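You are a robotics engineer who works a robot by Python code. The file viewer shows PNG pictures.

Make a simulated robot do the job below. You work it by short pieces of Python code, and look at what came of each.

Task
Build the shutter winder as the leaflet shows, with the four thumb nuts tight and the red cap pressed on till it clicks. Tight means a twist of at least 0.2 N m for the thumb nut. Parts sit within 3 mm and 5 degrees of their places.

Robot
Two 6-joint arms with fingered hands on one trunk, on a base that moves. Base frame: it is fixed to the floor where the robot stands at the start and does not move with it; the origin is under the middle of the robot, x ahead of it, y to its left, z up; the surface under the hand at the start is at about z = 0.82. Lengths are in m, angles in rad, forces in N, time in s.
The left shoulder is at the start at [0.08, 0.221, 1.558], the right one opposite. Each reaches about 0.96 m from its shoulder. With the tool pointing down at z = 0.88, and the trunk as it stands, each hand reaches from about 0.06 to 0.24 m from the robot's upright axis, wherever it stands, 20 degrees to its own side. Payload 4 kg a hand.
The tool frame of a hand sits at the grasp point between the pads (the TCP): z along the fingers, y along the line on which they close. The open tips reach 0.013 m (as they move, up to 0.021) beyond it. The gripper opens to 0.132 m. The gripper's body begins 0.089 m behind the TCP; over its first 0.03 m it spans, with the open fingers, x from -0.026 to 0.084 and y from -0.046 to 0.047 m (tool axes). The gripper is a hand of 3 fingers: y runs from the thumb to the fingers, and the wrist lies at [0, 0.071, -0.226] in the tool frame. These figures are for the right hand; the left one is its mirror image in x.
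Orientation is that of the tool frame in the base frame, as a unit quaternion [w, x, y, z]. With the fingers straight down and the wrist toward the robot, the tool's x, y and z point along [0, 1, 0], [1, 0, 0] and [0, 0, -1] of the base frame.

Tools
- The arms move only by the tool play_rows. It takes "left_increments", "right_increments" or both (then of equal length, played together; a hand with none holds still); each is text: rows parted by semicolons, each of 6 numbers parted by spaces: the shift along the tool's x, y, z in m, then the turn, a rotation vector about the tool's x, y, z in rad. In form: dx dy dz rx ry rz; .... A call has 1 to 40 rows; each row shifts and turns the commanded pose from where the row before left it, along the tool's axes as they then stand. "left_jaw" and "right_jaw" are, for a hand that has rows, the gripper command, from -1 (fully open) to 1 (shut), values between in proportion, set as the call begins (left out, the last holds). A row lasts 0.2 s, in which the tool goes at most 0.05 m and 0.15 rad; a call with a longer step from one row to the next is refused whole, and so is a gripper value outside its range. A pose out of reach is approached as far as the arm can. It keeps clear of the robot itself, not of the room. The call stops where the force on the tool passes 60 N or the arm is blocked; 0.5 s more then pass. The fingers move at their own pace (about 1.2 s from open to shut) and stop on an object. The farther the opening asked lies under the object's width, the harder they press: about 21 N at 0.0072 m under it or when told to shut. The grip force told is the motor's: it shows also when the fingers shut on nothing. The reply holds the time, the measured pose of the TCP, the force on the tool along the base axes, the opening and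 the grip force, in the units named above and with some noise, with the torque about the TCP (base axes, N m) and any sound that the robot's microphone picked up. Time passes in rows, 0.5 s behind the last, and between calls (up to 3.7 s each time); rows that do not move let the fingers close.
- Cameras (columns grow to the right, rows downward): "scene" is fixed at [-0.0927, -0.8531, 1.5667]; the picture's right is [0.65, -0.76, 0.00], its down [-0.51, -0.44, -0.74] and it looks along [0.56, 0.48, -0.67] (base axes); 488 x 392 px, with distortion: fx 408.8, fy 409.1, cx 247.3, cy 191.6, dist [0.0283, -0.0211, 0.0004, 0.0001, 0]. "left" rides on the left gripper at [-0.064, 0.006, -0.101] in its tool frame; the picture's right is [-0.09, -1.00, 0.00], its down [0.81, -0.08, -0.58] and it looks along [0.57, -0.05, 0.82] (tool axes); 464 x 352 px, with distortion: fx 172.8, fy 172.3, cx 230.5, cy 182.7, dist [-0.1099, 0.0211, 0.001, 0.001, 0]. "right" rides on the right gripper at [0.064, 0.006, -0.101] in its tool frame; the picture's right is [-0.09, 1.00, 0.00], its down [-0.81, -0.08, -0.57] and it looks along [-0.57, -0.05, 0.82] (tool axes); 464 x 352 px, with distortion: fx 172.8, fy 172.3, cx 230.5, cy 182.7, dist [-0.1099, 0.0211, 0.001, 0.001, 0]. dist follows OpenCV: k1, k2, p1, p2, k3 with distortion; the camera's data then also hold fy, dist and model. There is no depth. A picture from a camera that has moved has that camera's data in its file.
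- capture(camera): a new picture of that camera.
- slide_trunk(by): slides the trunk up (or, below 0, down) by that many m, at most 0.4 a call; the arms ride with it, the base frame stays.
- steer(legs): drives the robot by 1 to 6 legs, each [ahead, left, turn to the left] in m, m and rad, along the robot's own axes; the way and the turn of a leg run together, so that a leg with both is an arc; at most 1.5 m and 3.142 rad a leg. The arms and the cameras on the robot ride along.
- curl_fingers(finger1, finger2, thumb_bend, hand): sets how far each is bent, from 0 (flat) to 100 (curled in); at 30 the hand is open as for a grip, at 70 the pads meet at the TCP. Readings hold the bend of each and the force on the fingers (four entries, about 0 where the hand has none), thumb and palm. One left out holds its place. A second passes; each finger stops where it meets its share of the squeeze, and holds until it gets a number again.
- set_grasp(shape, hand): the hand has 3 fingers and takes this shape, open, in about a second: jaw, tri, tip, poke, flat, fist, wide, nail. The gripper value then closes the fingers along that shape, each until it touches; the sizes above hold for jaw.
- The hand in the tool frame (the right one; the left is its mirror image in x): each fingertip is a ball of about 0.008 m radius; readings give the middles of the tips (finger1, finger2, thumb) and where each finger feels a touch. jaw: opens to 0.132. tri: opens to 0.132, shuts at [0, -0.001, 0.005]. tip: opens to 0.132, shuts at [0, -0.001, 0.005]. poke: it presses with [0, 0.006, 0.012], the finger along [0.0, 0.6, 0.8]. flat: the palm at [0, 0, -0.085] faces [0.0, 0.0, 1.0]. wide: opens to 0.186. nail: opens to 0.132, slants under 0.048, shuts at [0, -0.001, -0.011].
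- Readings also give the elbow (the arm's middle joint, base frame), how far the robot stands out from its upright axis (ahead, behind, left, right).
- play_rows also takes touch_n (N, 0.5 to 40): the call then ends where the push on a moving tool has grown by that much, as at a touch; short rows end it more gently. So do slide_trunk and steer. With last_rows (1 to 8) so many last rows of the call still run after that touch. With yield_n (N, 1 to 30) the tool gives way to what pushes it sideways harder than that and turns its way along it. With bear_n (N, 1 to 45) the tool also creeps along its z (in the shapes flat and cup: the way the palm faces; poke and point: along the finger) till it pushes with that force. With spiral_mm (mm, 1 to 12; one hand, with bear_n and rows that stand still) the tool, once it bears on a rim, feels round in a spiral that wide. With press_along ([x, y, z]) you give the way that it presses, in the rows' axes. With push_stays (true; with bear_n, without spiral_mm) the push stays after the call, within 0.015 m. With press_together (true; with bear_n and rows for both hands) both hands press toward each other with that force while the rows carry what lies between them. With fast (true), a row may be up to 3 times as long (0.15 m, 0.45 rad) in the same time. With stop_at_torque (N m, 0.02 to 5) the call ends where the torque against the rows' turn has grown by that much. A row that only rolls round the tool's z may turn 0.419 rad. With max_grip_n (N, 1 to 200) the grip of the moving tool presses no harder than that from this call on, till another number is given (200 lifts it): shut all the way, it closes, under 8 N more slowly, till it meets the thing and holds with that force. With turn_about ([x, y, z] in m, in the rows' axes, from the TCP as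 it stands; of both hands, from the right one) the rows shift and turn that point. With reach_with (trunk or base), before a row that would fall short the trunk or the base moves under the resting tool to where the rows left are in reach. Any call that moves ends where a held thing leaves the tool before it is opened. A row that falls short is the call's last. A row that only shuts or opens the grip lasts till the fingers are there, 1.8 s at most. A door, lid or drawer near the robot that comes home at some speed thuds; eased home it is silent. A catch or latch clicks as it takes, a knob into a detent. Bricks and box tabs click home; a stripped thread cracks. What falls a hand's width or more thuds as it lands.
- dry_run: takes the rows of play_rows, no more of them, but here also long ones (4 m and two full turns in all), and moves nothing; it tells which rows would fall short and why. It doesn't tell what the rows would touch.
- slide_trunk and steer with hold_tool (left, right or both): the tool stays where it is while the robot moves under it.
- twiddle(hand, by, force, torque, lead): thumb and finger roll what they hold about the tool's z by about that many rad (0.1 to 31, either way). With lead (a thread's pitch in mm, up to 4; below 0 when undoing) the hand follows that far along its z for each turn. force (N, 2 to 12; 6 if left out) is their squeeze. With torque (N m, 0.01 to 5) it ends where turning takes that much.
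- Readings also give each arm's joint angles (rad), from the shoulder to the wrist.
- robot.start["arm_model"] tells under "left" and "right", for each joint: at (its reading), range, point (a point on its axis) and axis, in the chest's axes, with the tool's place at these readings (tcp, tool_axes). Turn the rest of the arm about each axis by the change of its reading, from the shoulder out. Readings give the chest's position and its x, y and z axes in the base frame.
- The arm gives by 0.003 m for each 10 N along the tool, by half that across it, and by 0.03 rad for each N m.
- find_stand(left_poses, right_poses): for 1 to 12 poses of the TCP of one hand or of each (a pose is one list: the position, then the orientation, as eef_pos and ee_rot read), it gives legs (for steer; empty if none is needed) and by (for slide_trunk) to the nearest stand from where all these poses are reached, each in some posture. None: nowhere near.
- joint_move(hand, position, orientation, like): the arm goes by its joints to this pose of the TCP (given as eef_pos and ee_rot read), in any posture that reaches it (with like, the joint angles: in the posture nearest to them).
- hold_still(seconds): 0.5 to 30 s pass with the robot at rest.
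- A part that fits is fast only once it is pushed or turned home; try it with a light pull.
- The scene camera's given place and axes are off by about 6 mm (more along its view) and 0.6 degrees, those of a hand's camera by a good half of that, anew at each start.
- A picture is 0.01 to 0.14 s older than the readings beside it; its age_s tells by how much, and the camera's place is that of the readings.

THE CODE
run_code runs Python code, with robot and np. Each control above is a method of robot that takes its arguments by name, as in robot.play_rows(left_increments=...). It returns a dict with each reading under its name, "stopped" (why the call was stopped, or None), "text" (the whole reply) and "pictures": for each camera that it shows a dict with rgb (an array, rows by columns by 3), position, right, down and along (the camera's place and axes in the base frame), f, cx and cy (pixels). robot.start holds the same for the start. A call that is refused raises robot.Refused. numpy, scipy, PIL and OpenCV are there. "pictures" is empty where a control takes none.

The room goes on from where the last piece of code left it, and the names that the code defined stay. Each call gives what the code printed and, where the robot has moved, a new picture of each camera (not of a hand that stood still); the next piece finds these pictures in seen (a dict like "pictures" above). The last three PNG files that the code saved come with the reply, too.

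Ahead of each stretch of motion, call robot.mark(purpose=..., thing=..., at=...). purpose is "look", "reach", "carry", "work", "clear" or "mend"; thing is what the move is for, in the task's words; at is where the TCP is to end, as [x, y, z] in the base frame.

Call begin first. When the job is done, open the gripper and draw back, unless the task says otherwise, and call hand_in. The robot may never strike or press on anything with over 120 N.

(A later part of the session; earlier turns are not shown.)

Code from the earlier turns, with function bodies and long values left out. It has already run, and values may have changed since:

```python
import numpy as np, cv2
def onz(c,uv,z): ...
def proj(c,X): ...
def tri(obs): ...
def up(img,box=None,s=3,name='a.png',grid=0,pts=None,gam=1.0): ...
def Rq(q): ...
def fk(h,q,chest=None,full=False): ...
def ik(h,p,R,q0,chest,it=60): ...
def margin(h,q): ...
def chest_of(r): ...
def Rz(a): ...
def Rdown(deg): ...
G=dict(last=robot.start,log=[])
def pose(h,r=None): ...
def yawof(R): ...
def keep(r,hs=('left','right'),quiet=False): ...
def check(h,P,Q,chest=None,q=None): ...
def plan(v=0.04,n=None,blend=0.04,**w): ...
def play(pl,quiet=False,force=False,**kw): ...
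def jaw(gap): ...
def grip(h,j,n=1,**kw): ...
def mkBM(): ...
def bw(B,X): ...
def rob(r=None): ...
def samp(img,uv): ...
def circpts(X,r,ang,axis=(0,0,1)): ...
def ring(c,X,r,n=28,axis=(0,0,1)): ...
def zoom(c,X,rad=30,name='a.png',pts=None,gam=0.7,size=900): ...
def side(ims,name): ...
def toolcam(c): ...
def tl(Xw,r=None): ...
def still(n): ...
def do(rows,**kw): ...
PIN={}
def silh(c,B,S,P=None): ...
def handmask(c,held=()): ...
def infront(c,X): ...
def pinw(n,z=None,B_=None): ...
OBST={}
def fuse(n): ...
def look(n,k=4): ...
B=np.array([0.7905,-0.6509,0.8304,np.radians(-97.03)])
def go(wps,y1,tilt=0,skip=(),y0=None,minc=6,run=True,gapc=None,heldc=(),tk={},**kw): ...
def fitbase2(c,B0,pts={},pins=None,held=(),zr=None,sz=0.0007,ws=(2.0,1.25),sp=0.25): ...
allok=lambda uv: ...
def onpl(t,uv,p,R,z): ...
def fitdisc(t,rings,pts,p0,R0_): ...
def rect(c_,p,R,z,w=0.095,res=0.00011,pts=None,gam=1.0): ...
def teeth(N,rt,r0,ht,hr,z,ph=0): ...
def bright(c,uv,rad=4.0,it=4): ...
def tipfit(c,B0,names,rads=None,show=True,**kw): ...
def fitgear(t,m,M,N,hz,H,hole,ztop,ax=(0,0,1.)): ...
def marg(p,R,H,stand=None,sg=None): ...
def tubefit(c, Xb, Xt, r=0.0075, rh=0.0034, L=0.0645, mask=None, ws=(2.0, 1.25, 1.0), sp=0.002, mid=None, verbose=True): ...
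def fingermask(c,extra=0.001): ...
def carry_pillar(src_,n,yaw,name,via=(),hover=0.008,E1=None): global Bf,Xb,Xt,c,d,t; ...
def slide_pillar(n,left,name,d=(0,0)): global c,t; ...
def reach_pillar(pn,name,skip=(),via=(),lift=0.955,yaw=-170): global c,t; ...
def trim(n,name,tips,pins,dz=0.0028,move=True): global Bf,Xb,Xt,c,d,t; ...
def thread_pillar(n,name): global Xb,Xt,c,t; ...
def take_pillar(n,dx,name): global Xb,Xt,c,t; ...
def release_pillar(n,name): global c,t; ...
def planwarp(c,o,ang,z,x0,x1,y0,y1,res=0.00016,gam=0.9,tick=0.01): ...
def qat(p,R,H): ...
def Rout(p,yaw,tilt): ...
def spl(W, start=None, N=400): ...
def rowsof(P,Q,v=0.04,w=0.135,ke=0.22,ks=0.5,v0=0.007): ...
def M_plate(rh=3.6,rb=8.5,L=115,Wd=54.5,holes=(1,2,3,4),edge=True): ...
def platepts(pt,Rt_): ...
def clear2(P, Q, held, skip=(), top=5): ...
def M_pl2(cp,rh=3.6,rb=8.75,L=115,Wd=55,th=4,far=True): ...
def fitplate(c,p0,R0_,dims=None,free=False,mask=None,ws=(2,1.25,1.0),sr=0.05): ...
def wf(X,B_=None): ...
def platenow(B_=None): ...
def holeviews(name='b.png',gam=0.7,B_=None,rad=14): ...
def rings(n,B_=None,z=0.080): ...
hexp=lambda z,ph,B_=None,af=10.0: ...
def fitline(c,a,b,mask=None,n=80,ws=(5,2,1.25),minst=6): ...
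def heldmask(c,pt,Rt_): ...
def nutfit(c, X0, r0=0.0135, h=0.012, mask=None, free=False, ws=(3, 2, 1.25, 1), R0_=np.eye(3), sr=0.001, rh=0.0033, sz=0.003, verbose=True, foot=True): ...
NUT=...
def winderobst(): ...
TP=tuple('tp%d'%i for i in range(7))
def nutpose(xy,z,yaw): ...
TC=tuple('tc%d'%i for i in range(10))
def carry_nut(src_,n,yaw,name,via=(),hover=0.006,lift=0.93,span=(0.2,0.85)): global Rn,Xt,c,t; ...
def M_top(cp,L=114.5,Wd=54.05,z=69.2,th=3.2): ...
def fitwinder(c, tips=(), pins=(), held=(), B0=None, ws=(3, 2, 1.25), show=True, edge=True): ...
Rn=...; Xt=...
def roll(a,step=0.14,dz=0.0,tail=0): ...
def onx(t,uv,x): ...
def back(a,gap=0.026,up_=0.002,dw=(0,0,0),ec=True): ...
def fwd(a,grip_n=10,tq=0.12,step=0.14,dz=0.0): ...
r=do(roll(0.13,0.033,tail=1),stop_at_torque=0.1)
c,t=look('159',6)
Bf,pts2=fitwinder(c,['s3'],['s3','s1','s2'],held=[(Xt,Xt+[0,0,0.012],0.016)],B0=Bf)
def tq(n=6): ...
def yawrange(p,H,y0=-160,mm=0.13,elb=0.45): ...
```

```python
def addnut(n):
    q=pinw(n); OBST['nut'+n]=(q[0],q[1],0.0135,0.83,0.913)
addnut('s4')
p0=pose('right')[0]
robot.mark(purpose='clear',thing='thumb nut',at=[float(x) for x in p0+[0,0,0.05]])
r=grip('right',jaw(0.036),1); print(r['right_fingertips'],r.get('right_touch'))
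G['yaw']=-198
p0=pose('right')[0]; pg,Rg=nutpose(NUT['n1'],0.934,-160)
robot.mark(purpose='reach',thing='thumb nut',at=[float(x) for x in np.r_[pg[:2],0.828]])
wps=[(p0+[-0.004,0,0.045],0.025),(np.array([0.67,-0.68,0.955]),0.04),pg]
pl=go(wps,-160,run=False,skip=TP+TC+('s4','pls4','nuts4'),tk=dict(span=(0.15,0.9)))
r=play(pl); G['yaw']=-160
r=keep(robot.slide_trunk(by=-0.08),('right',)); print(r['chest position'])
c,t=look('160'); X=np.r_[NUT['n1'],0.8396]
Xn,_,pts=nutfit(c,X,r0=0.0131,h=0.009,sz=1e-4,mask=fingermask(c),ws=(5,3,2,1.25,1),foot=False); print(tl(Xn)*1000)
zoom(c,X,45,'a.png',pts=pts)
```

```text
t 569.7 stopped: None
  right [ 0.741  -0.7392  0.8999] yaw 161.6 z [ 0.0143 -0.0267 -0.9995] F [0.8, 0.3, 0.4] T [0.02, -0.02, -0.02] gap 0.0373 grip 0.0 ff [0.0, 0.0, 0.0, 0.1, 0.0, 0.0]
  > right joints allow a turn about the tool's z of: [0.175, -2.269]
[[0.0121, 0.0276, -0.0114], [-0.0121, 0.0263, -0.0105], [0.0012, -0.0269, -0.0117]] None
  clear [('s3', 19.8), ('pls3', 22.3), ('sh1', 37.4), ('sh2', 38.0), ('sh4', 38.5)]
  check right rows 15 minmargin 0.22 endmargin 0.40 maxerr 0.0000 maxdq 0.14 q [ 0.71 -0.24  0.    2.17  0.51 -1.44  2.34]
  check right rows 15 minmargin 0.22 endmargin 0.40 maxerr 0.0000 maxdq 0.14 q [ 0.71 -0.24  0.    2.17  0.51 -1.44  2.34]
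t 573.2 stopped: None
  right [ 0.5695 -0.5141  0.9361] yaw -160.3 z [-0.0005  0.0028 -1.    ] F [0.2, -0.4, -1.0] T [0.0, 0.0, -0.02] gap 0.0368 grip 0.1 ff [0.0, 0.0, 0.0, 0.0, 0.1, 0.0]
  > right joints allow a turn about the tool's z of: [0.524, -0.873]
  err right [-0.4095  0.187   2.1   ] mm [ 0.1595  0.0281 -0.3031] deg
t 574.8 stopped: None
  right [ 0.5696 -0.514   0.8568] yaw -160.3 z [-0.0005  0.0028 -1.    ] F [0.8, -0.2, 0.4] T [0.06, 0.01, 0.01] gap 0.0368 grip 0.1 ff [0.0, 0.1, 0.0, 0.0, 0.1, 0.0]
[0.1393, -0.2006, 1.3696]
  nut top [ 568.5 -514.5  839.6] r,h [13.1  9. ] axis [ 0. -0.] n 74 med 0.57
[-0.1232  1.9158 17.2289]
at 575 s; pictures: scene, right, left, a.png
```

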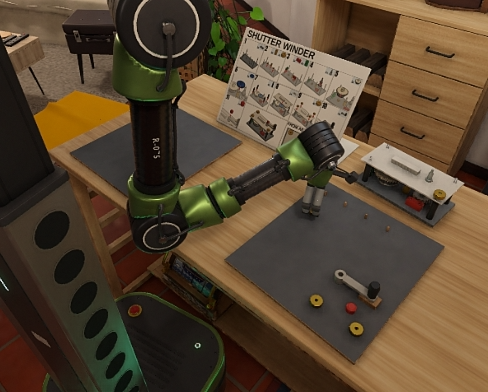

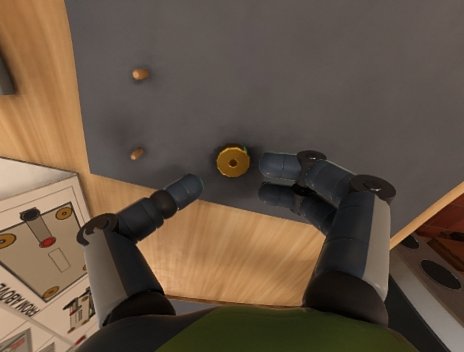

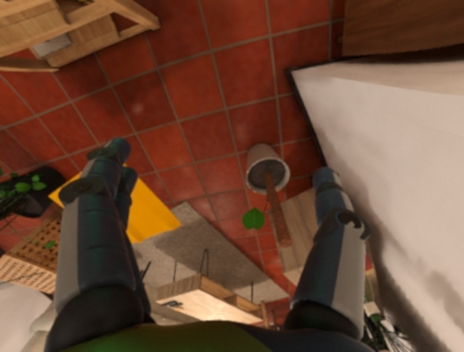

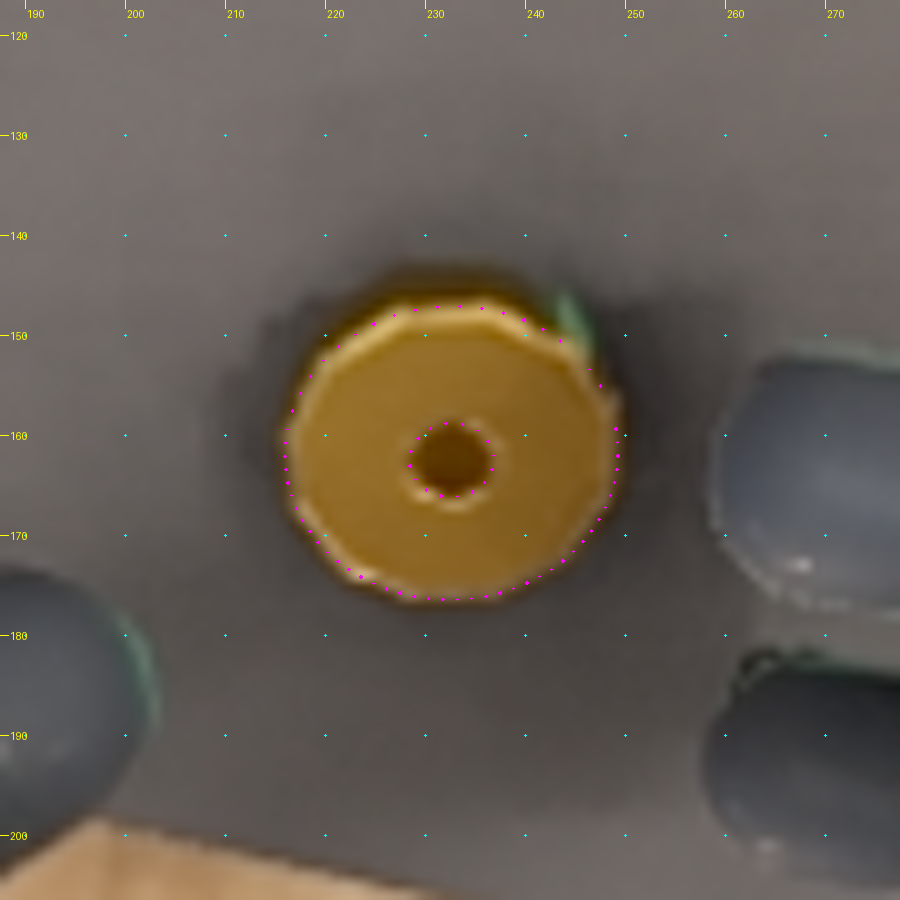

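```python
print(G['last']['right_elbow'])
def elbows(pl):
    ch=chest_of(G['last']); e,qs=check('right',*pl['right']); E=np.array([fk('right',q,ch,True)[2][3] for q in qs]); print('  elbow',np.round(E[::max(1,len(E)//5)],3).tolist(),'min z',E[:,2].min().round(3)); return E
def take_nut(Xn,yaw,name):
    global c,t,Xt,Rn
    pg,Rg=nutpose(Xn[:2],0.831,yaw); pg=pg+Rg@[0,0.0006,0]
    pl=plan(right=[(pg,Rg)],n=4); E=elbows(pl); assert E[:,2].min()>0.905
    r=play(pl)
    r=do('0 0 0.002 0 0 0; '+still(3),bear_n=2.5); print(r['right_fingertips'],r.get('right_touch'))
    r=do(still(2),right_jaw=1,max_grip_n=7,bear_n=2.5); print(r['right_fingertips'],r.get('right_touch'),r['right_bend'])
    c,t=look(name)
    Xt,Rn,pts=nutfit(t,np.array([-0.0005,0.001,-0.0135]),r0=0.0131,h=0.009,R0_=np.diag([1,-1,-1.]),sr=0.02,mask=fingermask(c,-0.002),foot=False,ws=(4,2,1.25,1),sz=0.0005)
    zoom(t,Xt,45,'a.png',pts=pts)
take_nut(Xn,-160,'161')
```

```text
[0.2117, -0.3755, 0.9985]
  check right rows 4 minmargin 0.41 endmargin 0.46 maxerr 0.0000 maxdq 0.03 q [ 0.71 -0.25  0.    2.1   0.52 -1.38  2.31]
  elbow [[0.211, -0.377, 0.997], [0.209, -0.375, 0.997], [0.207, -0.374, 0.998], [0.207, -0.374, 0.998]] min z 0.997
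  check right rows 4 minmargin 0.41 endmargin 0.46 maxerr 0.0000 maxdq 0.03 q [ 0.71 -0.25  0.    2.1   0.52 -1.38  2.31]
t 576.5 stopped: None
  right [ 0.568  -0.5156  0.8304] yaw -159.8 z [-0.0016  0.0011 -1.    ] F [-0.1, -0.6, 0.0] T [-0.01, -0.02, 0.02] gap 0.0368 grip 0.0 ff [0.1, 0.2, 0.0, 0.0, 0.1, 0.0]
  > right joints allow a turn about the tool's z of: [0.524, -0.873]
  err right [-1.3618 -1.3727 -0.6   ] mm [0.0657 0.0939 0.2038] deg
t 577.8 stopped: None
  right [ 0.5677 -0.5155  0.8273] yaw -159.8 z [ 0.0011  0.0016 -1.    ] F [-0.3, -0.3, 4.1] T [0.04, -0.11, -0.01] gap 0.037 grip 0.0 ff [0.0, 0.0, 0.1, 0.0, 4.0, 0.0]
  > right joints allow a turn about the tool's z of: [0.524, -0.873]
[[0.0124, 0.0262, -0.0112], [-0.0121, 0.0263, -0.0105], [0.0012, -0.0269, -0.0117]] [None, None, [0.0, -0.0254, -0.0023]]
t 579.5 stopped: None
  right [ 0.5678 -0.515   0.827 ] yaw -159.7 z [-0.0033  0.0023 -1.    ] F [0.9, 0.3, 2.2] T [-0.01, 0.0, 0.0] gap 0.0188 grip 7.1 ff [2.2, 3.5, 0.1, 0.0, 7.1, 0.1]
  > right joints allow a turn about the tool's z of: [0.524, -0.873]
[[0.0124, 0.0175, -0.0113], [-0.0121, 0.0174, -0.0112], [-0.0005, -0.0179, -0.0125]] [[0.0065, 0.0121, -0.013], [-0.0065, 0.0107, -0.011], [0.0, -0.0115, -0.0114]] [71.0, 71.0, 49.0]
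  nut top [ -1.7   1.5 -13.7] r,h [13.1  9. ] axis [0.2 1.5] n 61 med 0.56
at 580 s; pictures: scene, right, a.png
```

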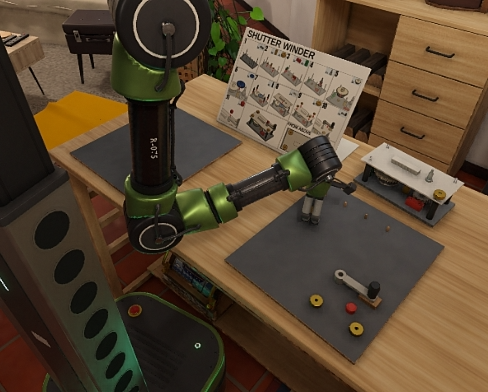

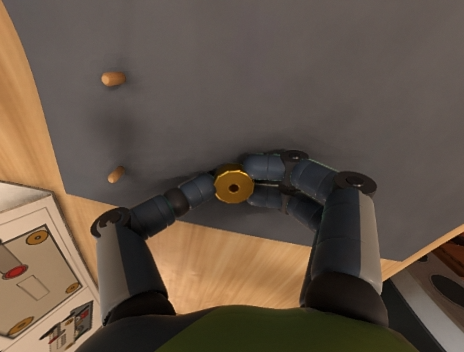

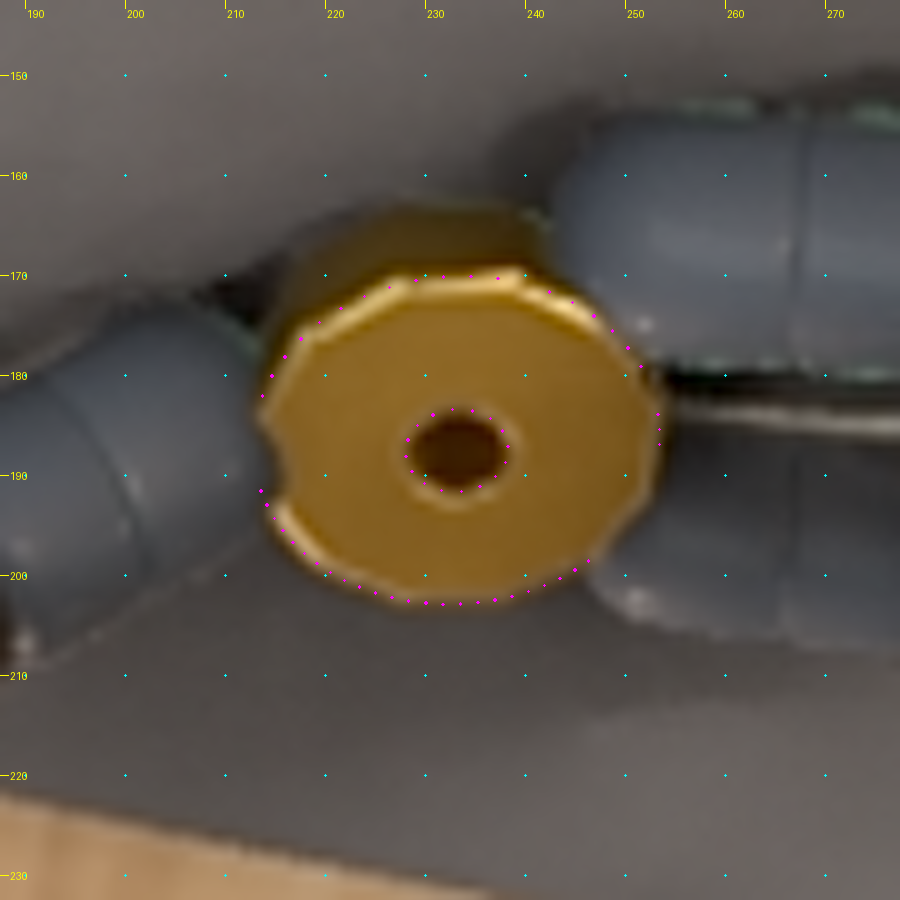

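```python
def edgefit(c,B0,mask,z=0.0692):
    out={}
    for k,a,b in [('+X',(0.1145,-0.05),(0.1145,0.05)),('-X',(-0.1145,-0.05),(-0.1145,0.05)),('+Y',(-0.11,0.0545),(0.11,0.0545)),('-Y',(-0.11,-0.0545),(0.11,-0.0545))]:
        out[k]=fitline(c,bw(B0,a+(z,)),bw(B0,b+(z,)),mask,ws=(4,2,1.25),minst=8)
    return out
c7=fuse('157R'); zoom(c7,pinw('s3',0.075),14,'b.png',size=600)
u3=bright(c7,proj(c7,pinw('s3')),5); B7=fitbase2(c7,B,{'s3':u3,'s4':(233.1,185.4)},sz=0.0007); print(u3,wf(B7[:3]))
for k,v in edgefit(c7,B7,handmask(c7,[(Xt,Xt+[0,0,0.012],0.016)])).items(): print(k,v)
carry_nut('n1','s3',-120,'162',via=[(np.array([0.70,-0.64,0.962]),0.05),(np.array([0.795,-0.725,0.962]),0.03)],lift=0.925,span=(0.35,0.92))
up(c,None,2,'c.png')
```

```text
base [ 0.7887 -0.651   0.8338] -96.23 d [-1.8 -0.1  3.4] sd [0.25 0.18 0.25] n 0 res [[0.5, -1.0], [-0.5, 0.9]]
[106.4011 168.3209] [ 0.35 -1.78  3.38]
+X (np.float64(-0.46), np.float64(-6.88), 73, array([-0.04,  0.05]), 0.13)
-X None
+Y (np.float64(-1.65), np.float64(-97.31), 20, array([0.06, 0.11]), 0.08)
-Y (np.float64(3.01), np.float64(-97.27), 45, array([-0.06,  0.06]), 0.12)
  clear [('table', -3.4), ('tp6', 13.9), ('tc2', 13.9), ('tc8', 13.9), ('peg0', 14.9)]
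  check right rows 20 minmargin 0.15 endmargin 0.36 maxerr 0.0000 maxdq 0.17 q [ 0.86  0.95  0.    0.6   0.69 -1.64  1.46]
t 584.8 stopped: None
  right [ 0.8211 -0.7495  0.9164] yaw -120.3 z [ 0.0009 -0.0044 -1.    ] F [0.4, -0.6, 0.5] T [-0.03, 0.0, -0.05] gap 0.0182 grip 7.1 ff [2.5, 3.0, 0.0, 0.0, 5.3, 0.0]
  > right joints allow a turn about the tool's z of: [1.396, -0.175]
  err right [0.2444 0.1175 0.3829] mm [-0.2511 -0.0514 -0.2689] deg
[[0.0124, 0.0162, -0.0114], [-0.0121, 0.0174, -0.0112], [-0.0005, -0.0174, -0.0126]] [[0.0074, 0.0131, -0.012], [-0.0073, 0.0118, -0.0117], [-0.0007, -0.0115, -0.0121]]
  nut top [ -3.9   1.2 -10.5] r,h [13.25 10.  ] axis [-3.3  0.2] n 49 med 0.49
at 585 s; pictures: scene, right, b.png, a.png, c.png
```

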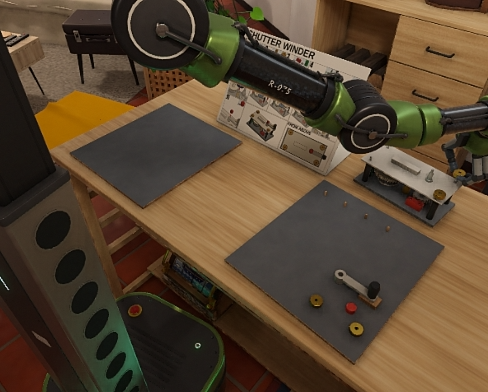

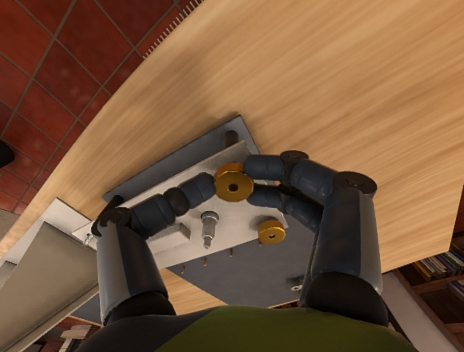

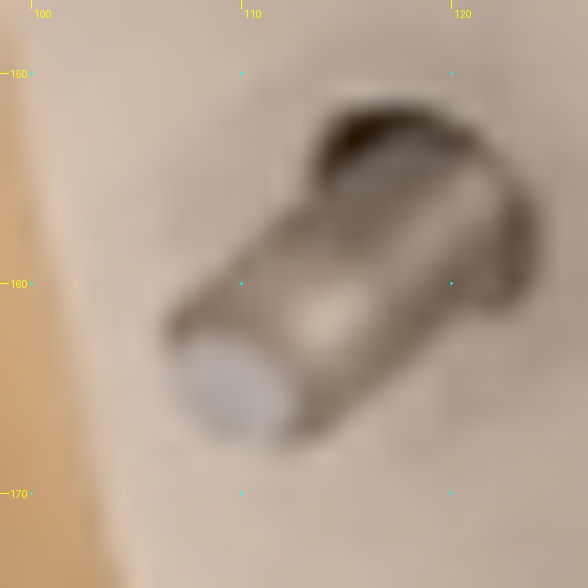

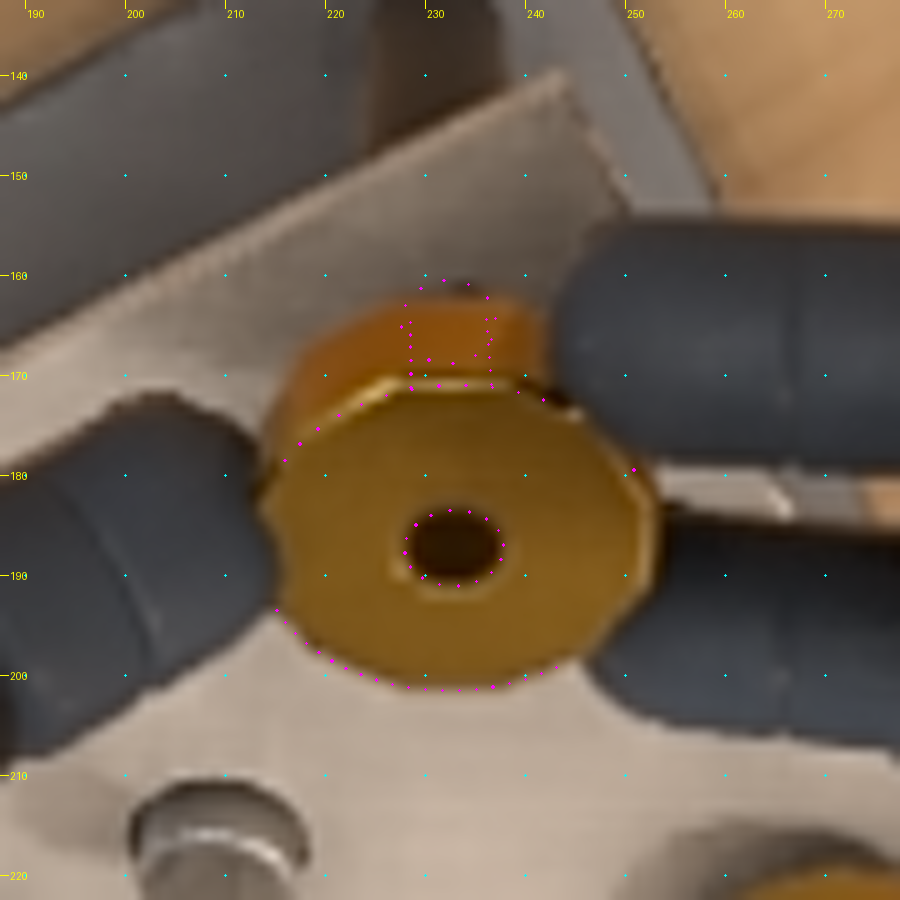

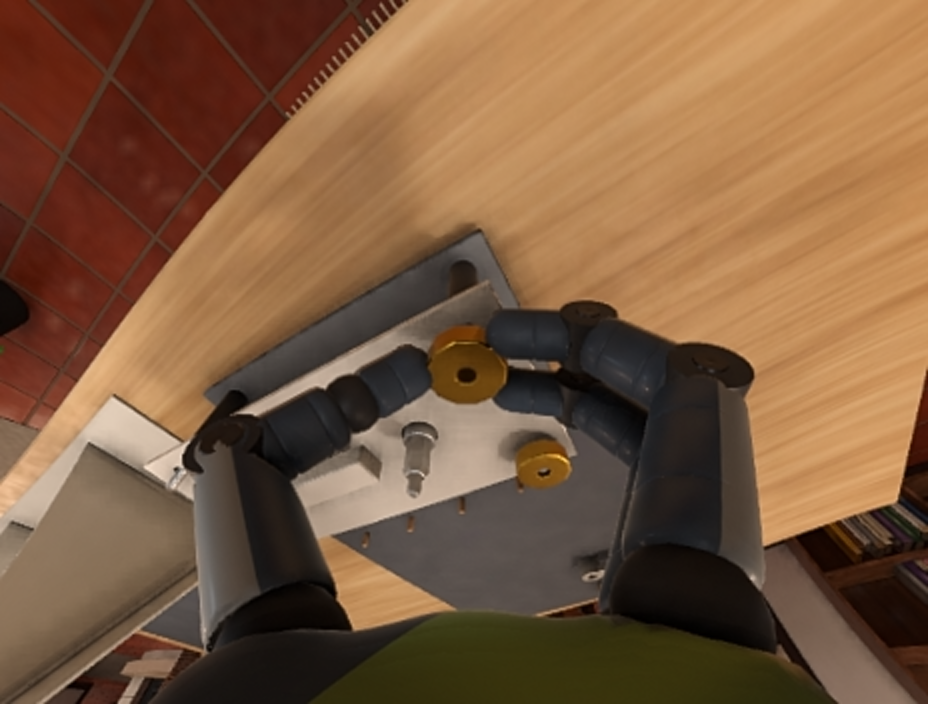

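```python
B7=fitbase2(c7,B,{'s3':(109.6,165.1),'s4':(233.1,185.4)},sz=0.0007); print(wf(B7[:3]))
for k,v in edgefit(c7,B7,handmask(c7,[(Xt,Xt+[0,0,0.012],0.016)])).items(): print(k,v)
print('now')
for k,v in edgefit(c,B,handmask(c,[(Xt,Xt+[0,0,0.012],0.016)])).items(): print(k,v)
a,_,pts=nutfit(c,pinw('s4',0.0815),r0=0.0131,h=0.009,sz=0.0003,mask=handmask(c),ws=(3,2,1.25,1),foot=False); print('nut s4',wf(a))
print('hole edge',wf(onz(c,(232.4,161.0),B[2]+0.0692)), wf(c['position']))
print('plate corner',wf(onz(c,(243.6,141.3),B[2]+0.0692)))
side([zoom(c,pinw('s4',0.078),22,None,pts=pts,size=600),zoom(c,pinw('a3',0.08),22,None,pts=np.vstack([ring(c,pinw('a3',0.072),0.0075),ring(c,pinw('a3',0.1035),0.0018,10)]),size=600)],'a.png')
print(tl(pinw('s3'))*1000)
```

```text
base [ 0.7897 -0.6509  0.8313] -97.09 d [-0.8  0.   0.9] sd [0.25 0.19 0.26] n 0 res [[0.1, 0.0], [-0.1, -0.1]]
[ 0.05 -0.81  0.91]
+X (np.float64(0.26), np.float64(-6.89), 74, array([-0.04,  0.05]), 0.13)
-X None
+Y (np.float64(-0.85), np.float64(-97.23), 21, array([0.05, 0.11]), 0.08)
-Y (np.float64(1.38), np.float64(-97.25), 47, array([-0.06,  0.07]), 0.11)
now
+X (np.float64(2.67), np.float64(-6.8), 16, array([-0.05,  0.05]), 0.13)
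-X (np.float64(4.1), np.float64(-9.62), 23, array([0.02, 0.05]), 0.07)
+Y (np.float64(-0.04), np.float64(-96.6), 37, array([-0.11,  0.11]), 0.12)
-Y (np.float64(0.01), np.float64(-97.04), 51, array([-0.05,  0.11]), 0.08)
  nut top [ 737.2 -739.4  912.1] r,h [13.1  9. ] axis [ 0. -0.] n 70 med 0.66
nut s4 [ 94.35 -42.03  81.68]
hole edge [96.66 43.03 69.2 ] [124.29  99.59 189.31]
plate corner [111.53  53.4   69.2 ]
[-1.9473  1.5439  6.0652]
at 585 s; pictures: a.png
```

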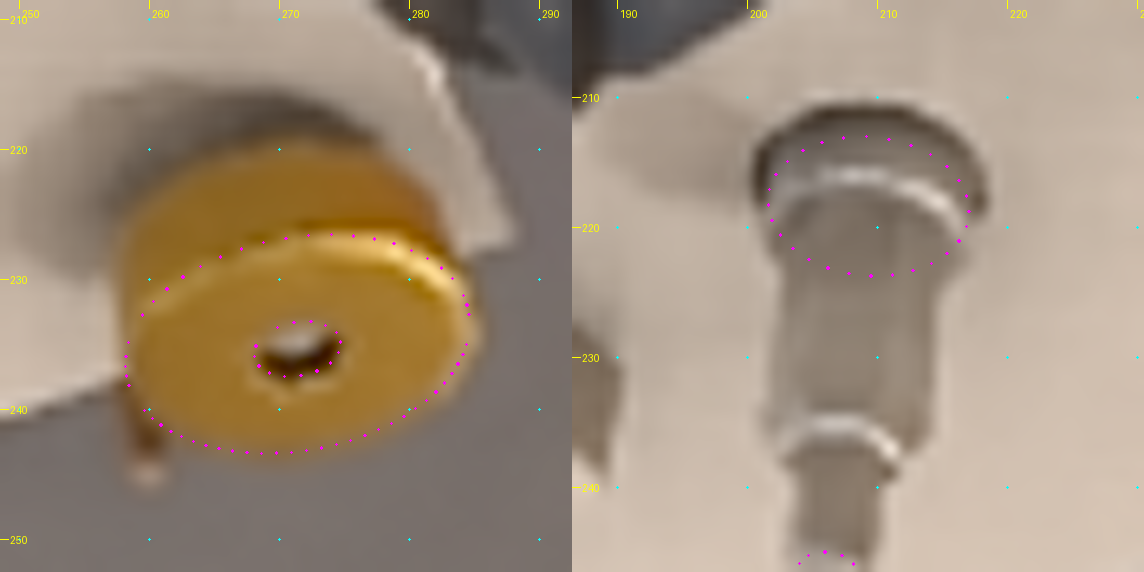

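```python
def overlay(c,B_,n='s3'):
    P=dict(PIN); 
    for k in ['s1','s2','s3','s4']: P[k]=PIN[k][:3]+[0.0075]
    S=[(k,sd,z) for k in ['s1','s2','s3','s4'] for z in np.arange(0,0.065,0.005) for sd in (-1,1)]
    O=[silh(c,B_,S,P)]+[circpts(pinw(k,0,B_),0.0075,np.linspace(0,6.28,20)) for k in ['s2','s3']]
    O.append(bw(B_,np.array([m[0] for m in M_top(None,114.5,54.5)])))
    O.append(bw(B_,np.array([m[0] for m in M_top(None,115,57,z=0)])))
    O=np.vstack(O); O=O[infront(c,O)]; return proj(c,O)
up(c,(195,105,300,255),8,'a.png',pts=overlay(c,B),gam=0.7,grid=10)
up(c7,(85,95,265,215),6,'b.png',pts=overlay(c7,B7),gam=0.7,grid=10)
```

```text
at 585 s; pictures: a.png, b.png
```

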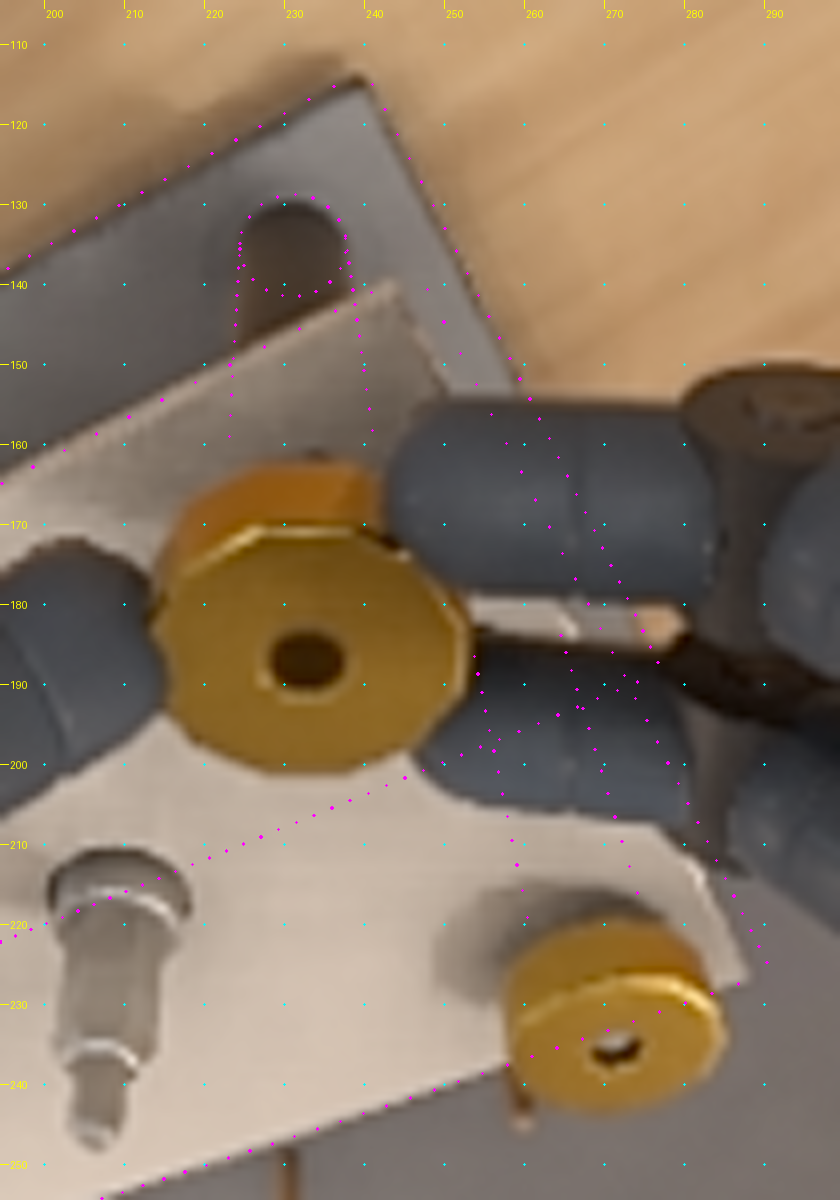

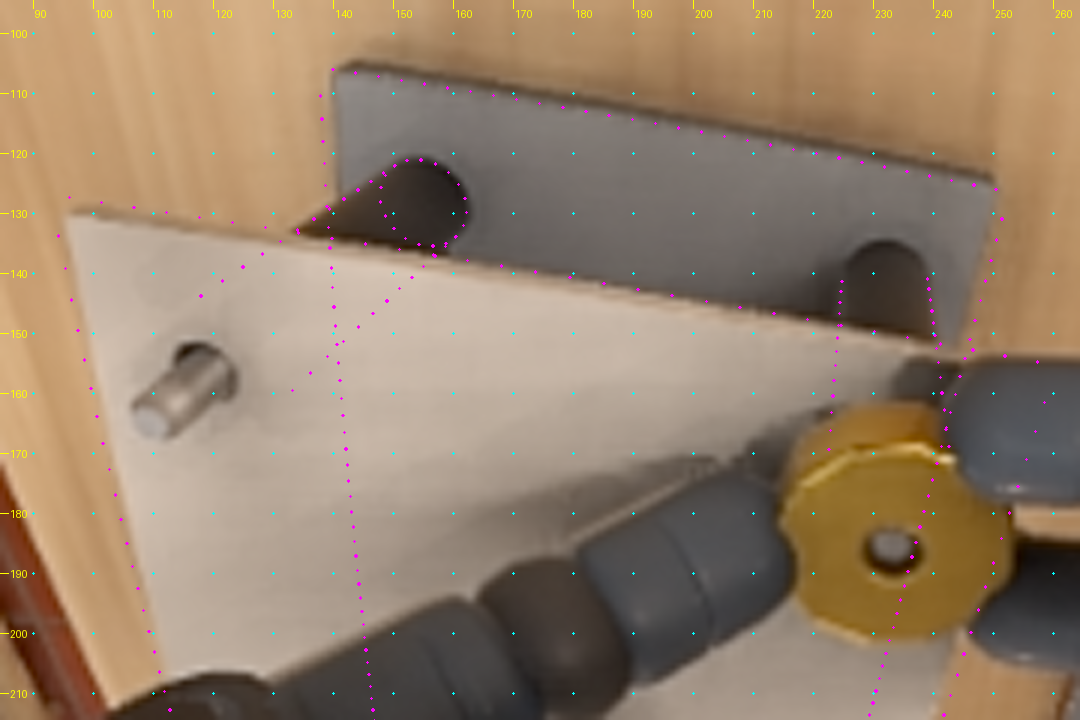

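```python
def set_nut(n,dx,dy,gap,name):
    global c,t,Xt,Rn
    z0=pose('right')[0][2]; tot=gap+0.0075-0.001; k=int(np.ceil(tot/0.002))
    r=do('%.5f %.5f 0.001 0 0 0; '%(dx,dy)+'; '.join(['0 0 %.5f 0 0 0'%(tot/k)]*k),touch_n=2); dn=z0-r['right_eef_pos'][2]; print(r['right_fingertips'],r.get('right_touch'),'down',dn*1000)
    if not r['stopped'] or dn>gap+0.005:
        robot.mark(purpose='work',thing='thumb nut',at=[float(x) for x in pinw(n,0.069)])
        r=do(still(3),bear_n=2.5); print(r['right_fingertips'],r.get('right_touch'),'down',(z0-r['right_eef_pos'][2])*1000)
    c,t=look(name,6)
    Xt,Rn,pts=nutfit(t,np.array([-0.0008,0.001,-0.014]),r0=0.0131,h=0.009,R0_=np.diag([1,-1,-1.]),sr=0.05,mask=fingermask(c,-0.002),foot=False,ws=(3,2,1.25,1),sz=0.001)
    print('stud in hand',tl(pinw(n))*1000); zoom(t,[0,0,0],45,'a.png',gam=0.8)
set_nut('s3',-0.0017,0.0003,0.0055,'163')
```

```text
t 587.3 stopped: stopped in row 7 (right hand): the force on the tool changed by as much as was asked; the commanded pose now lies on the row's line, as far along as the tool got
  right [ 0.8199 -0.7489  0.9021] yaw -120.3 z [ 0.0009 -0.0044 -1.    ] F [-0.3, 1.2, -0.4] T [-0.03, -0.01, -0.02] gap 0.0182 grip 7.1 ff [2.3, 3.2, 0.1, 0.1, 5.7, 0.0]
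  > right joints allow a turn about the tool's z of: [1.396, -0.175]
  > stopped in row 7 (right hand): the force on the tool changed by as much as was asked; the commanded pose now lies on the row's line, as far along as the tool got
[[0.0124, 0.0162, -0.0114], [-0.0121, 0.0174, -0.0112], [-0.0005, -0.0174, -0.0126]] [[0.0068, 0.0124, -0.012], [-0.0073, 0.0124, -0.0114], [-0.0002, -0.0109, -0.0114]] down 14.365396127769326
t 588.0 stopped: None
  right [ 0.8199 -0.7486  0.9018] yaw -120.3 z [ 0.0009 -0.0044 -1.    ] F [0.9, 1.5, 1.9] T [-0.02, 0.02, 0.03] gap 0.018 grip 6.6 ff [2.7, 3.5, 0.0, 0.1, 6.4, 0.0]
  > right joints allow a turn about the tool's z of: [1.396, -0.175]
[[0.0127, 0.0158, -0.0113], [-0.0121, 0.0174, -0.0112], [-0.0005, -0.0174, -0.0126]] [[0.0074, 0.0114, -0.0108], [-0.006, 0.0113, -0.0113], [0.0001, -0.0113, -0.0117]] down 14.665396127769291
  nut top [ -2.2   1.6 -12.9] r,h [13.1  9. ] axis [-2.9  0.9] n 61 med 0.51
stud in hand [-0.3328  2.3496 -8.3572]
at 588 s; pictures: scene, right, a.png
```

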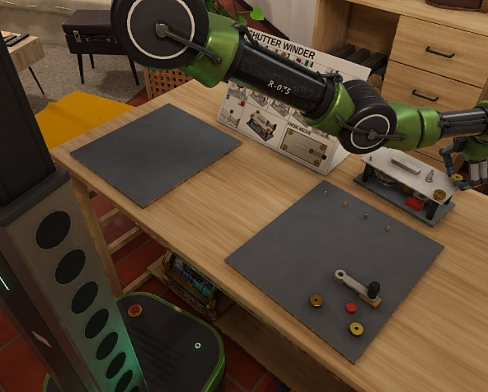

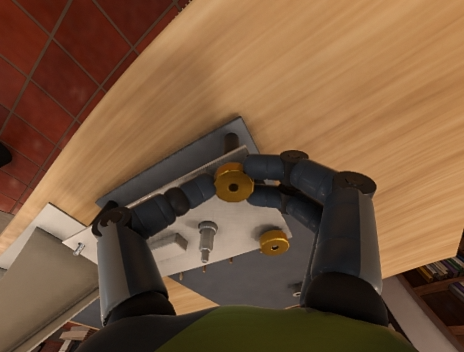

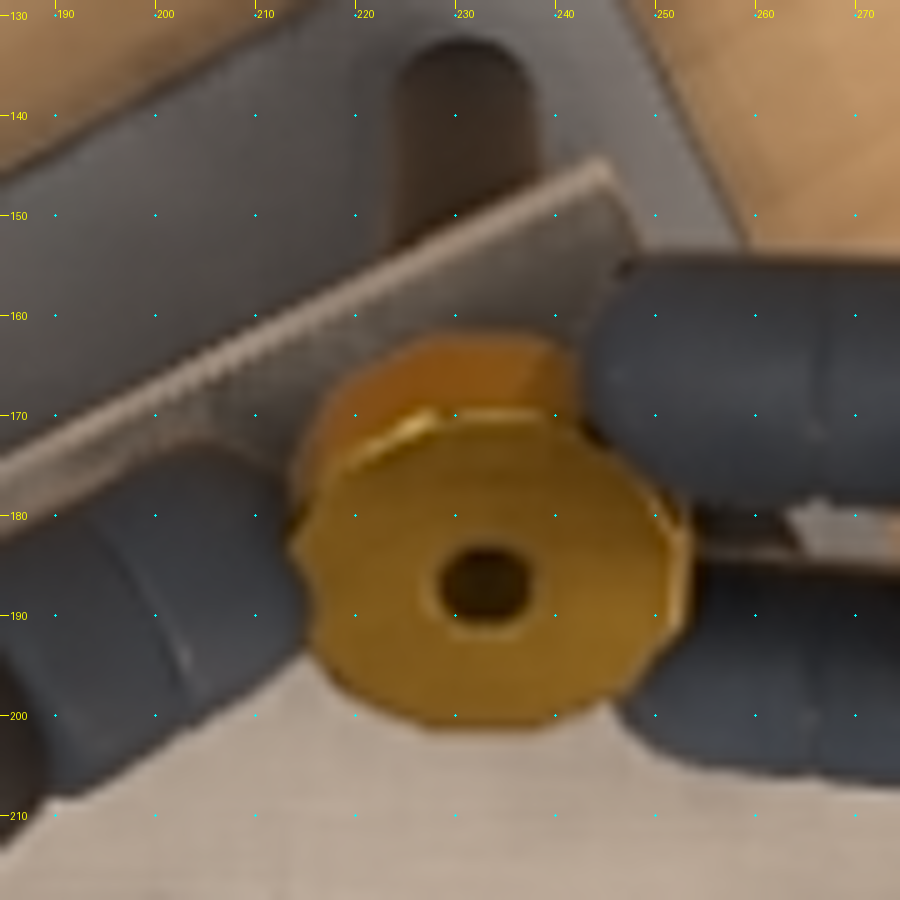

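```python
side([up(fuse(k),(222,177,243,197),20,None,gam=0.45,grid=5) for k in ['150R','151R','163R']],'a.png')
a,_,pts=nutfit(c,pinw('s4',0.0815),r0=0.0131,h=0.009,sz=0.0003,mask=handmask(c),ws=(3,2,1.25,1),foot=False); print('nut s4',wf(a))
for k,v in edgefit(c,B,handmask(c,[(Xt,Xt+[0,0,0.012],0.016)])).items(): print(k,v)
X,e=tri([(c,proj(c,a)),(fuse('162R'),proj(fuse('162R'),[0.7372,-0.7394,0.9121]))]); print(wf(X),e)
up(c,(195,105,300,265),7,'b.png',pts=overlay(c,B),gam=0.7,grid=10)
```

```text
nut top [ 738.3 -738.3  911.9] r,h [13.1  9. ] axis [ 0. -0.] n 64 med 0.61
nut s4 [ 93.12 -41.12  81.53]
+X (np.float64(2.87), np.float64(-7.41), 27, array([-0.05, -0.02]), 0.06)
-X (np.float64(2.73), np.float64(-7.74), 28, array([0.01, 0.05]), 0.06)
+Y (np.float64(0.75), np.float64(-96.62), 35, array([-0.11,  0.11]), 0.13)
-Y (np.float64(1.0), np.float64(-96.92), 47, array([-0.04,  0.11]), 0.09)
[ 92.34 -48.18  76.92] [array([ 0.74, -0.12]), array([-0.69,  0.12])]
at 588 s; pictures: a.png, b.png
```

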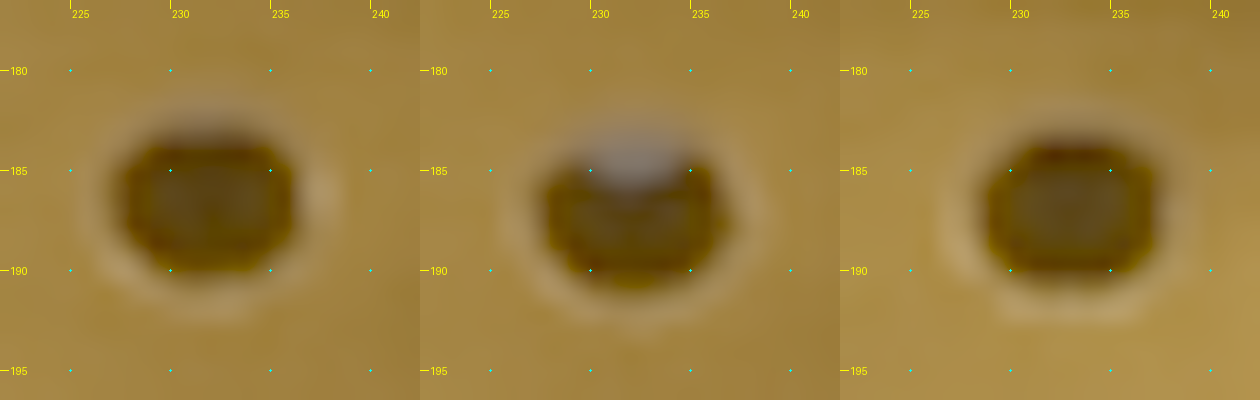

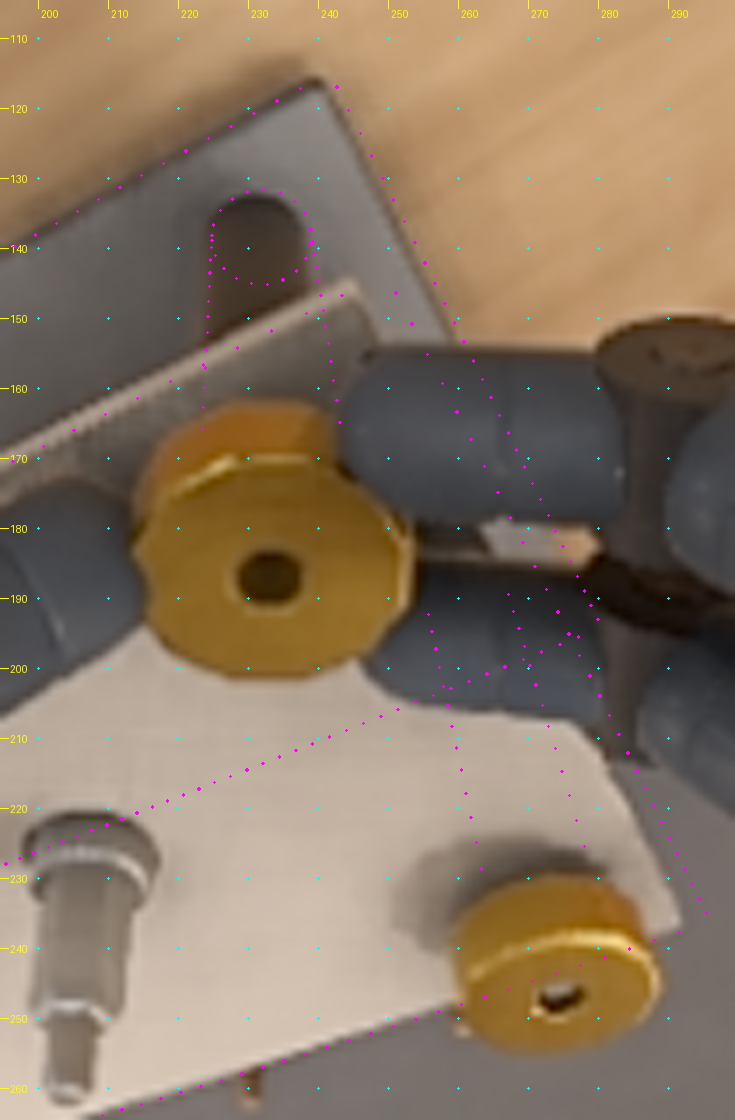

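```python
EC=np.array([-0.0003,0.001,0])
r=do(roll(1.28,0.14),bear_n=3,stop_at_torque=0.12,turn_about=[float(x) for x in EC]); print(r['right_fingertips'],r.get('right_touch'),r['right_joint angles'])
c,t=look('164',6)
Xt,Rn,pts=nutfit(t,np.array([-0.0008,0.001,-0.014]),r0=0.0131,h=0.009,R0_=np.diag([1,-1,-1.]),sr=0.05,mask=fingermask(c,-0.002),foot=False,ws=(3,2,1.25,1),sz=0.001)
print('stud in hand',tl(pinw('s3'))*1000); zoom(t,[0,0,0],45,'a.png',gam=0.8)
```

```text
t 590.7 stopped: None
  right [ 0.8197 -0.7511  0.9017] yaw 166.4 z [ 0.0021 -0.0059 -1.    ] F [1.4, 0.1, 2.6] T [0.02, 0.07, 0.04] gap 0.018 grip 7.2 ff [3.3, 3.6, 0.0, 0.0, 7.1, 0.0]
  > right joints allow a turn about the tool's z of: [0.175, -1.396]
[[0.0119, 0.0166, -0.0118], [-0.0122, 0.0163, -0.0106], [-0.0005, -0.0174, -0.0126]] [[0.007, 0.0117, -0.0118], [-0.0073, 0.0125, -0.0102], [0.0002, -0.011, -0.0119]] [0.796, 0.618, 0.0, 1.182, 0.251, -1.141, 2.751]
  nut top [ -1.7   1.6 -13.1] r,h [13.1  9. ] axis [-2.2  3.5] n 56 med 0.64
stud in hand [-0.698   1.9187 -8.5358]
at 591 s; pictures: scene, right, a.png
```

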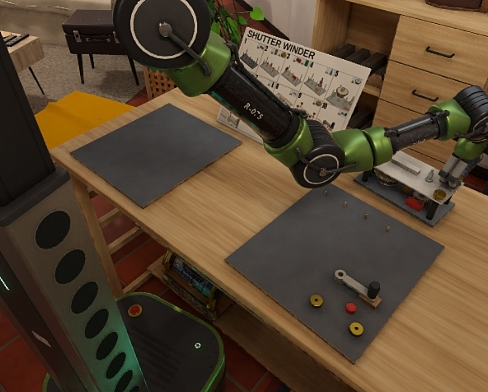

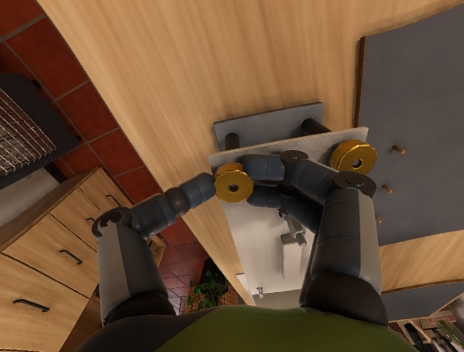

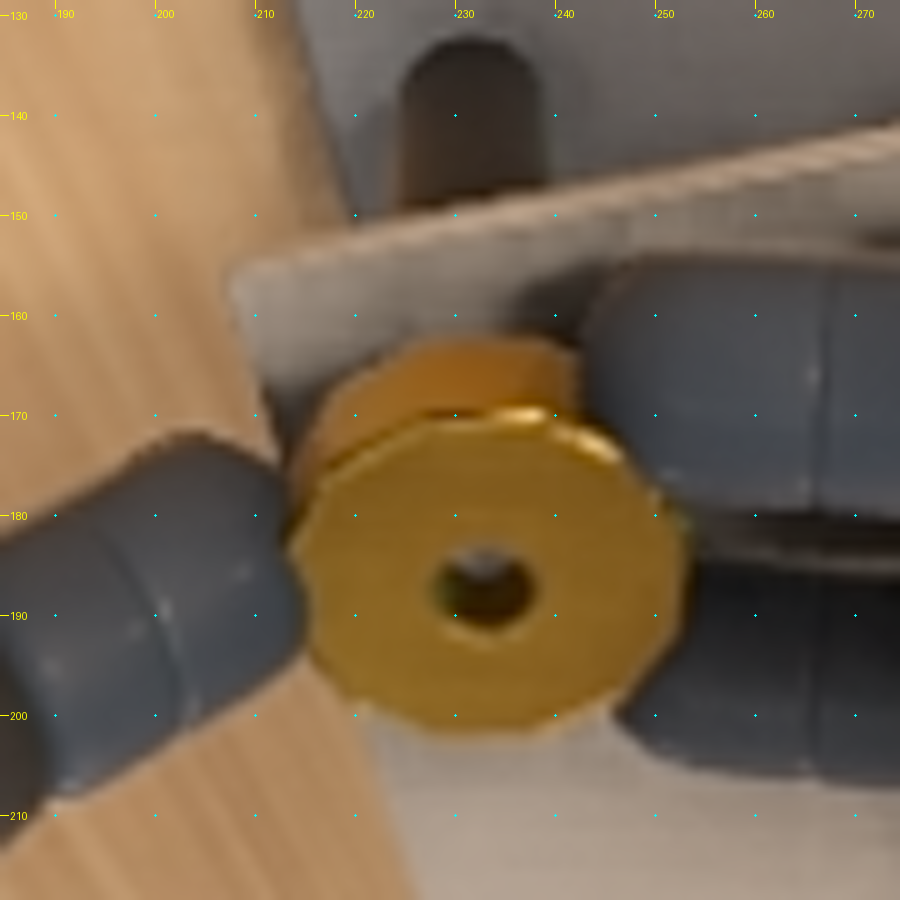

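```python
def studdepth(c,t):
    # how far the stud's tip lies under the nut's top, from the grey patch seen in the hole
    X,_,_=nutfit(t,np.array([-0.001,0.001,-0.013]),r0=0.0131,h=0.009,R0_=np.diag([1,-1,-1.]),sr=0.01,mask=fingermask(c,-0.002),foot=False,ws=(3,2,1.25,1),sz=0.001,verbose=False)
    u=proj(t,X); v=np.arange(-4,5,0.1); I=samp(c['rgb'],np.c_[u[0]+0*v,u[1]+v]); b=I[:,2]; k=np.argmax(b[:60]); lo=b[k:80].min(); j=k+np.argmax(b[k:]<(b[k]+lo)/2)
    return np.round(X*1000,1),round(float(v[j]),1)
def rundown(a,n,zend,dz=0.0002,grip_n=8,up_=0.001):
    for i in range(n):
        z=pose('right')[0][2]
        import io,contextlib
        with contextlib.redirect_stdout(io.StringIO()):
            r0=back(a,up_=up_,dw=(0,0,-dz if z>zend else 0)); r=fwd(a,grip_n=grip_n,tq=0.13)
        print(i,'back',r0['right_eef_pos'],'%.0f'%yawof(Rq(r0['right_ee_rot'])),'F',r0['right_ft_force'],'| fwd',r['right_eef_pos'],'%.0f'%yawof(Rq(r['right_ee_rot'])),'F',r['right_ft_force'],'Tz',r['right_torque'][2],'gap',r['right_finger_gap'],r0['stopped'] or '',r['stopped'] or '')
        if r['stopped'] or r0['stopped'] or np.linalg.norm(r['right_ft_force'])>7: break
    return r
print(studdepth(c,t))
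for k in ['151R','153R','155R','156R','159R']: c_=fuse(k); print(k,studdepth(c_,toolcam(c_)))
r=rundown(1.3,6,0.9000)
c,t=look('165',6); print(studdepth(c,t)); zoom(t,[0,0,0],45,'a.png',gam=0.8)
```

```text
(array([ -2.8,   1.5, -11.8]), -0.8)
151R (array([ -2. ,   1. , -12.7]), -1.3)
153R (array([ -2.1,   1.2, -11.6]), 0.0)
155R (array([ -1.2,   0.9, -11.7]), 1.3)
156R (array([ -0.6,   1.4, -11.9]), 1.7)
159R (array([ -2.3,   1.8, -11.5]), 1.8)
0 back [0.8188, -0.7491, 0.9021] -119 F [-0.1, -0.3, 0.3] | fwd [0.8201, -0.7512, 0.9005] 167 F [2.4, -1.2, -0.1] Tz 0.07 gap 0.0185  
1 back [0.8193, -0.7497, 0.8996] -119 F [0.0, 0.3, 0.3] | fwd [0.8189, -0.7509, 0.8986] 167 F [2.9, -1.6, 1.6] Tz -0.01 gap 0.0179  
2 back [0.8193, -0.75, 0.8995] -119 F [0.4, -0.4, 0.9] | fwd [0.8193, -0.7509, 0.8989] 167 F [2.5, 0.3, 0.5] Tz 0.0 gap 0.0194  
3 back [0.8181, -0.7489, 0.899] -119 F [-0.2, 0.2, -0.7] | fwd [0.8205, -0.7509, 0.8997] 167 F [1.2, 0.3, -0.5] Tz 0.03 gap 0.0178  
4 back [0.8175, -0.7493, 0.8997] -119 F [-0.4, 0.3, 0.6] | fwd [0.82, -0.7524, 0.8989] 167 F [2.1, -0.9, 0.3] Tz 0.03 gap 0.0178  
5 back [0.819, -0.7493, 0.8987] -119 F [0.0, 0.6, -0.3] | fwd [0.8198, -0.7519, 0.8992] 166 F [2.3, 2.6, -0.3] Tz 0.03 gap 0.0189  
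(array([ -2.2,   1.8, -12.9]), -0.1)
at 630 s; pictures: scene, a.png
```

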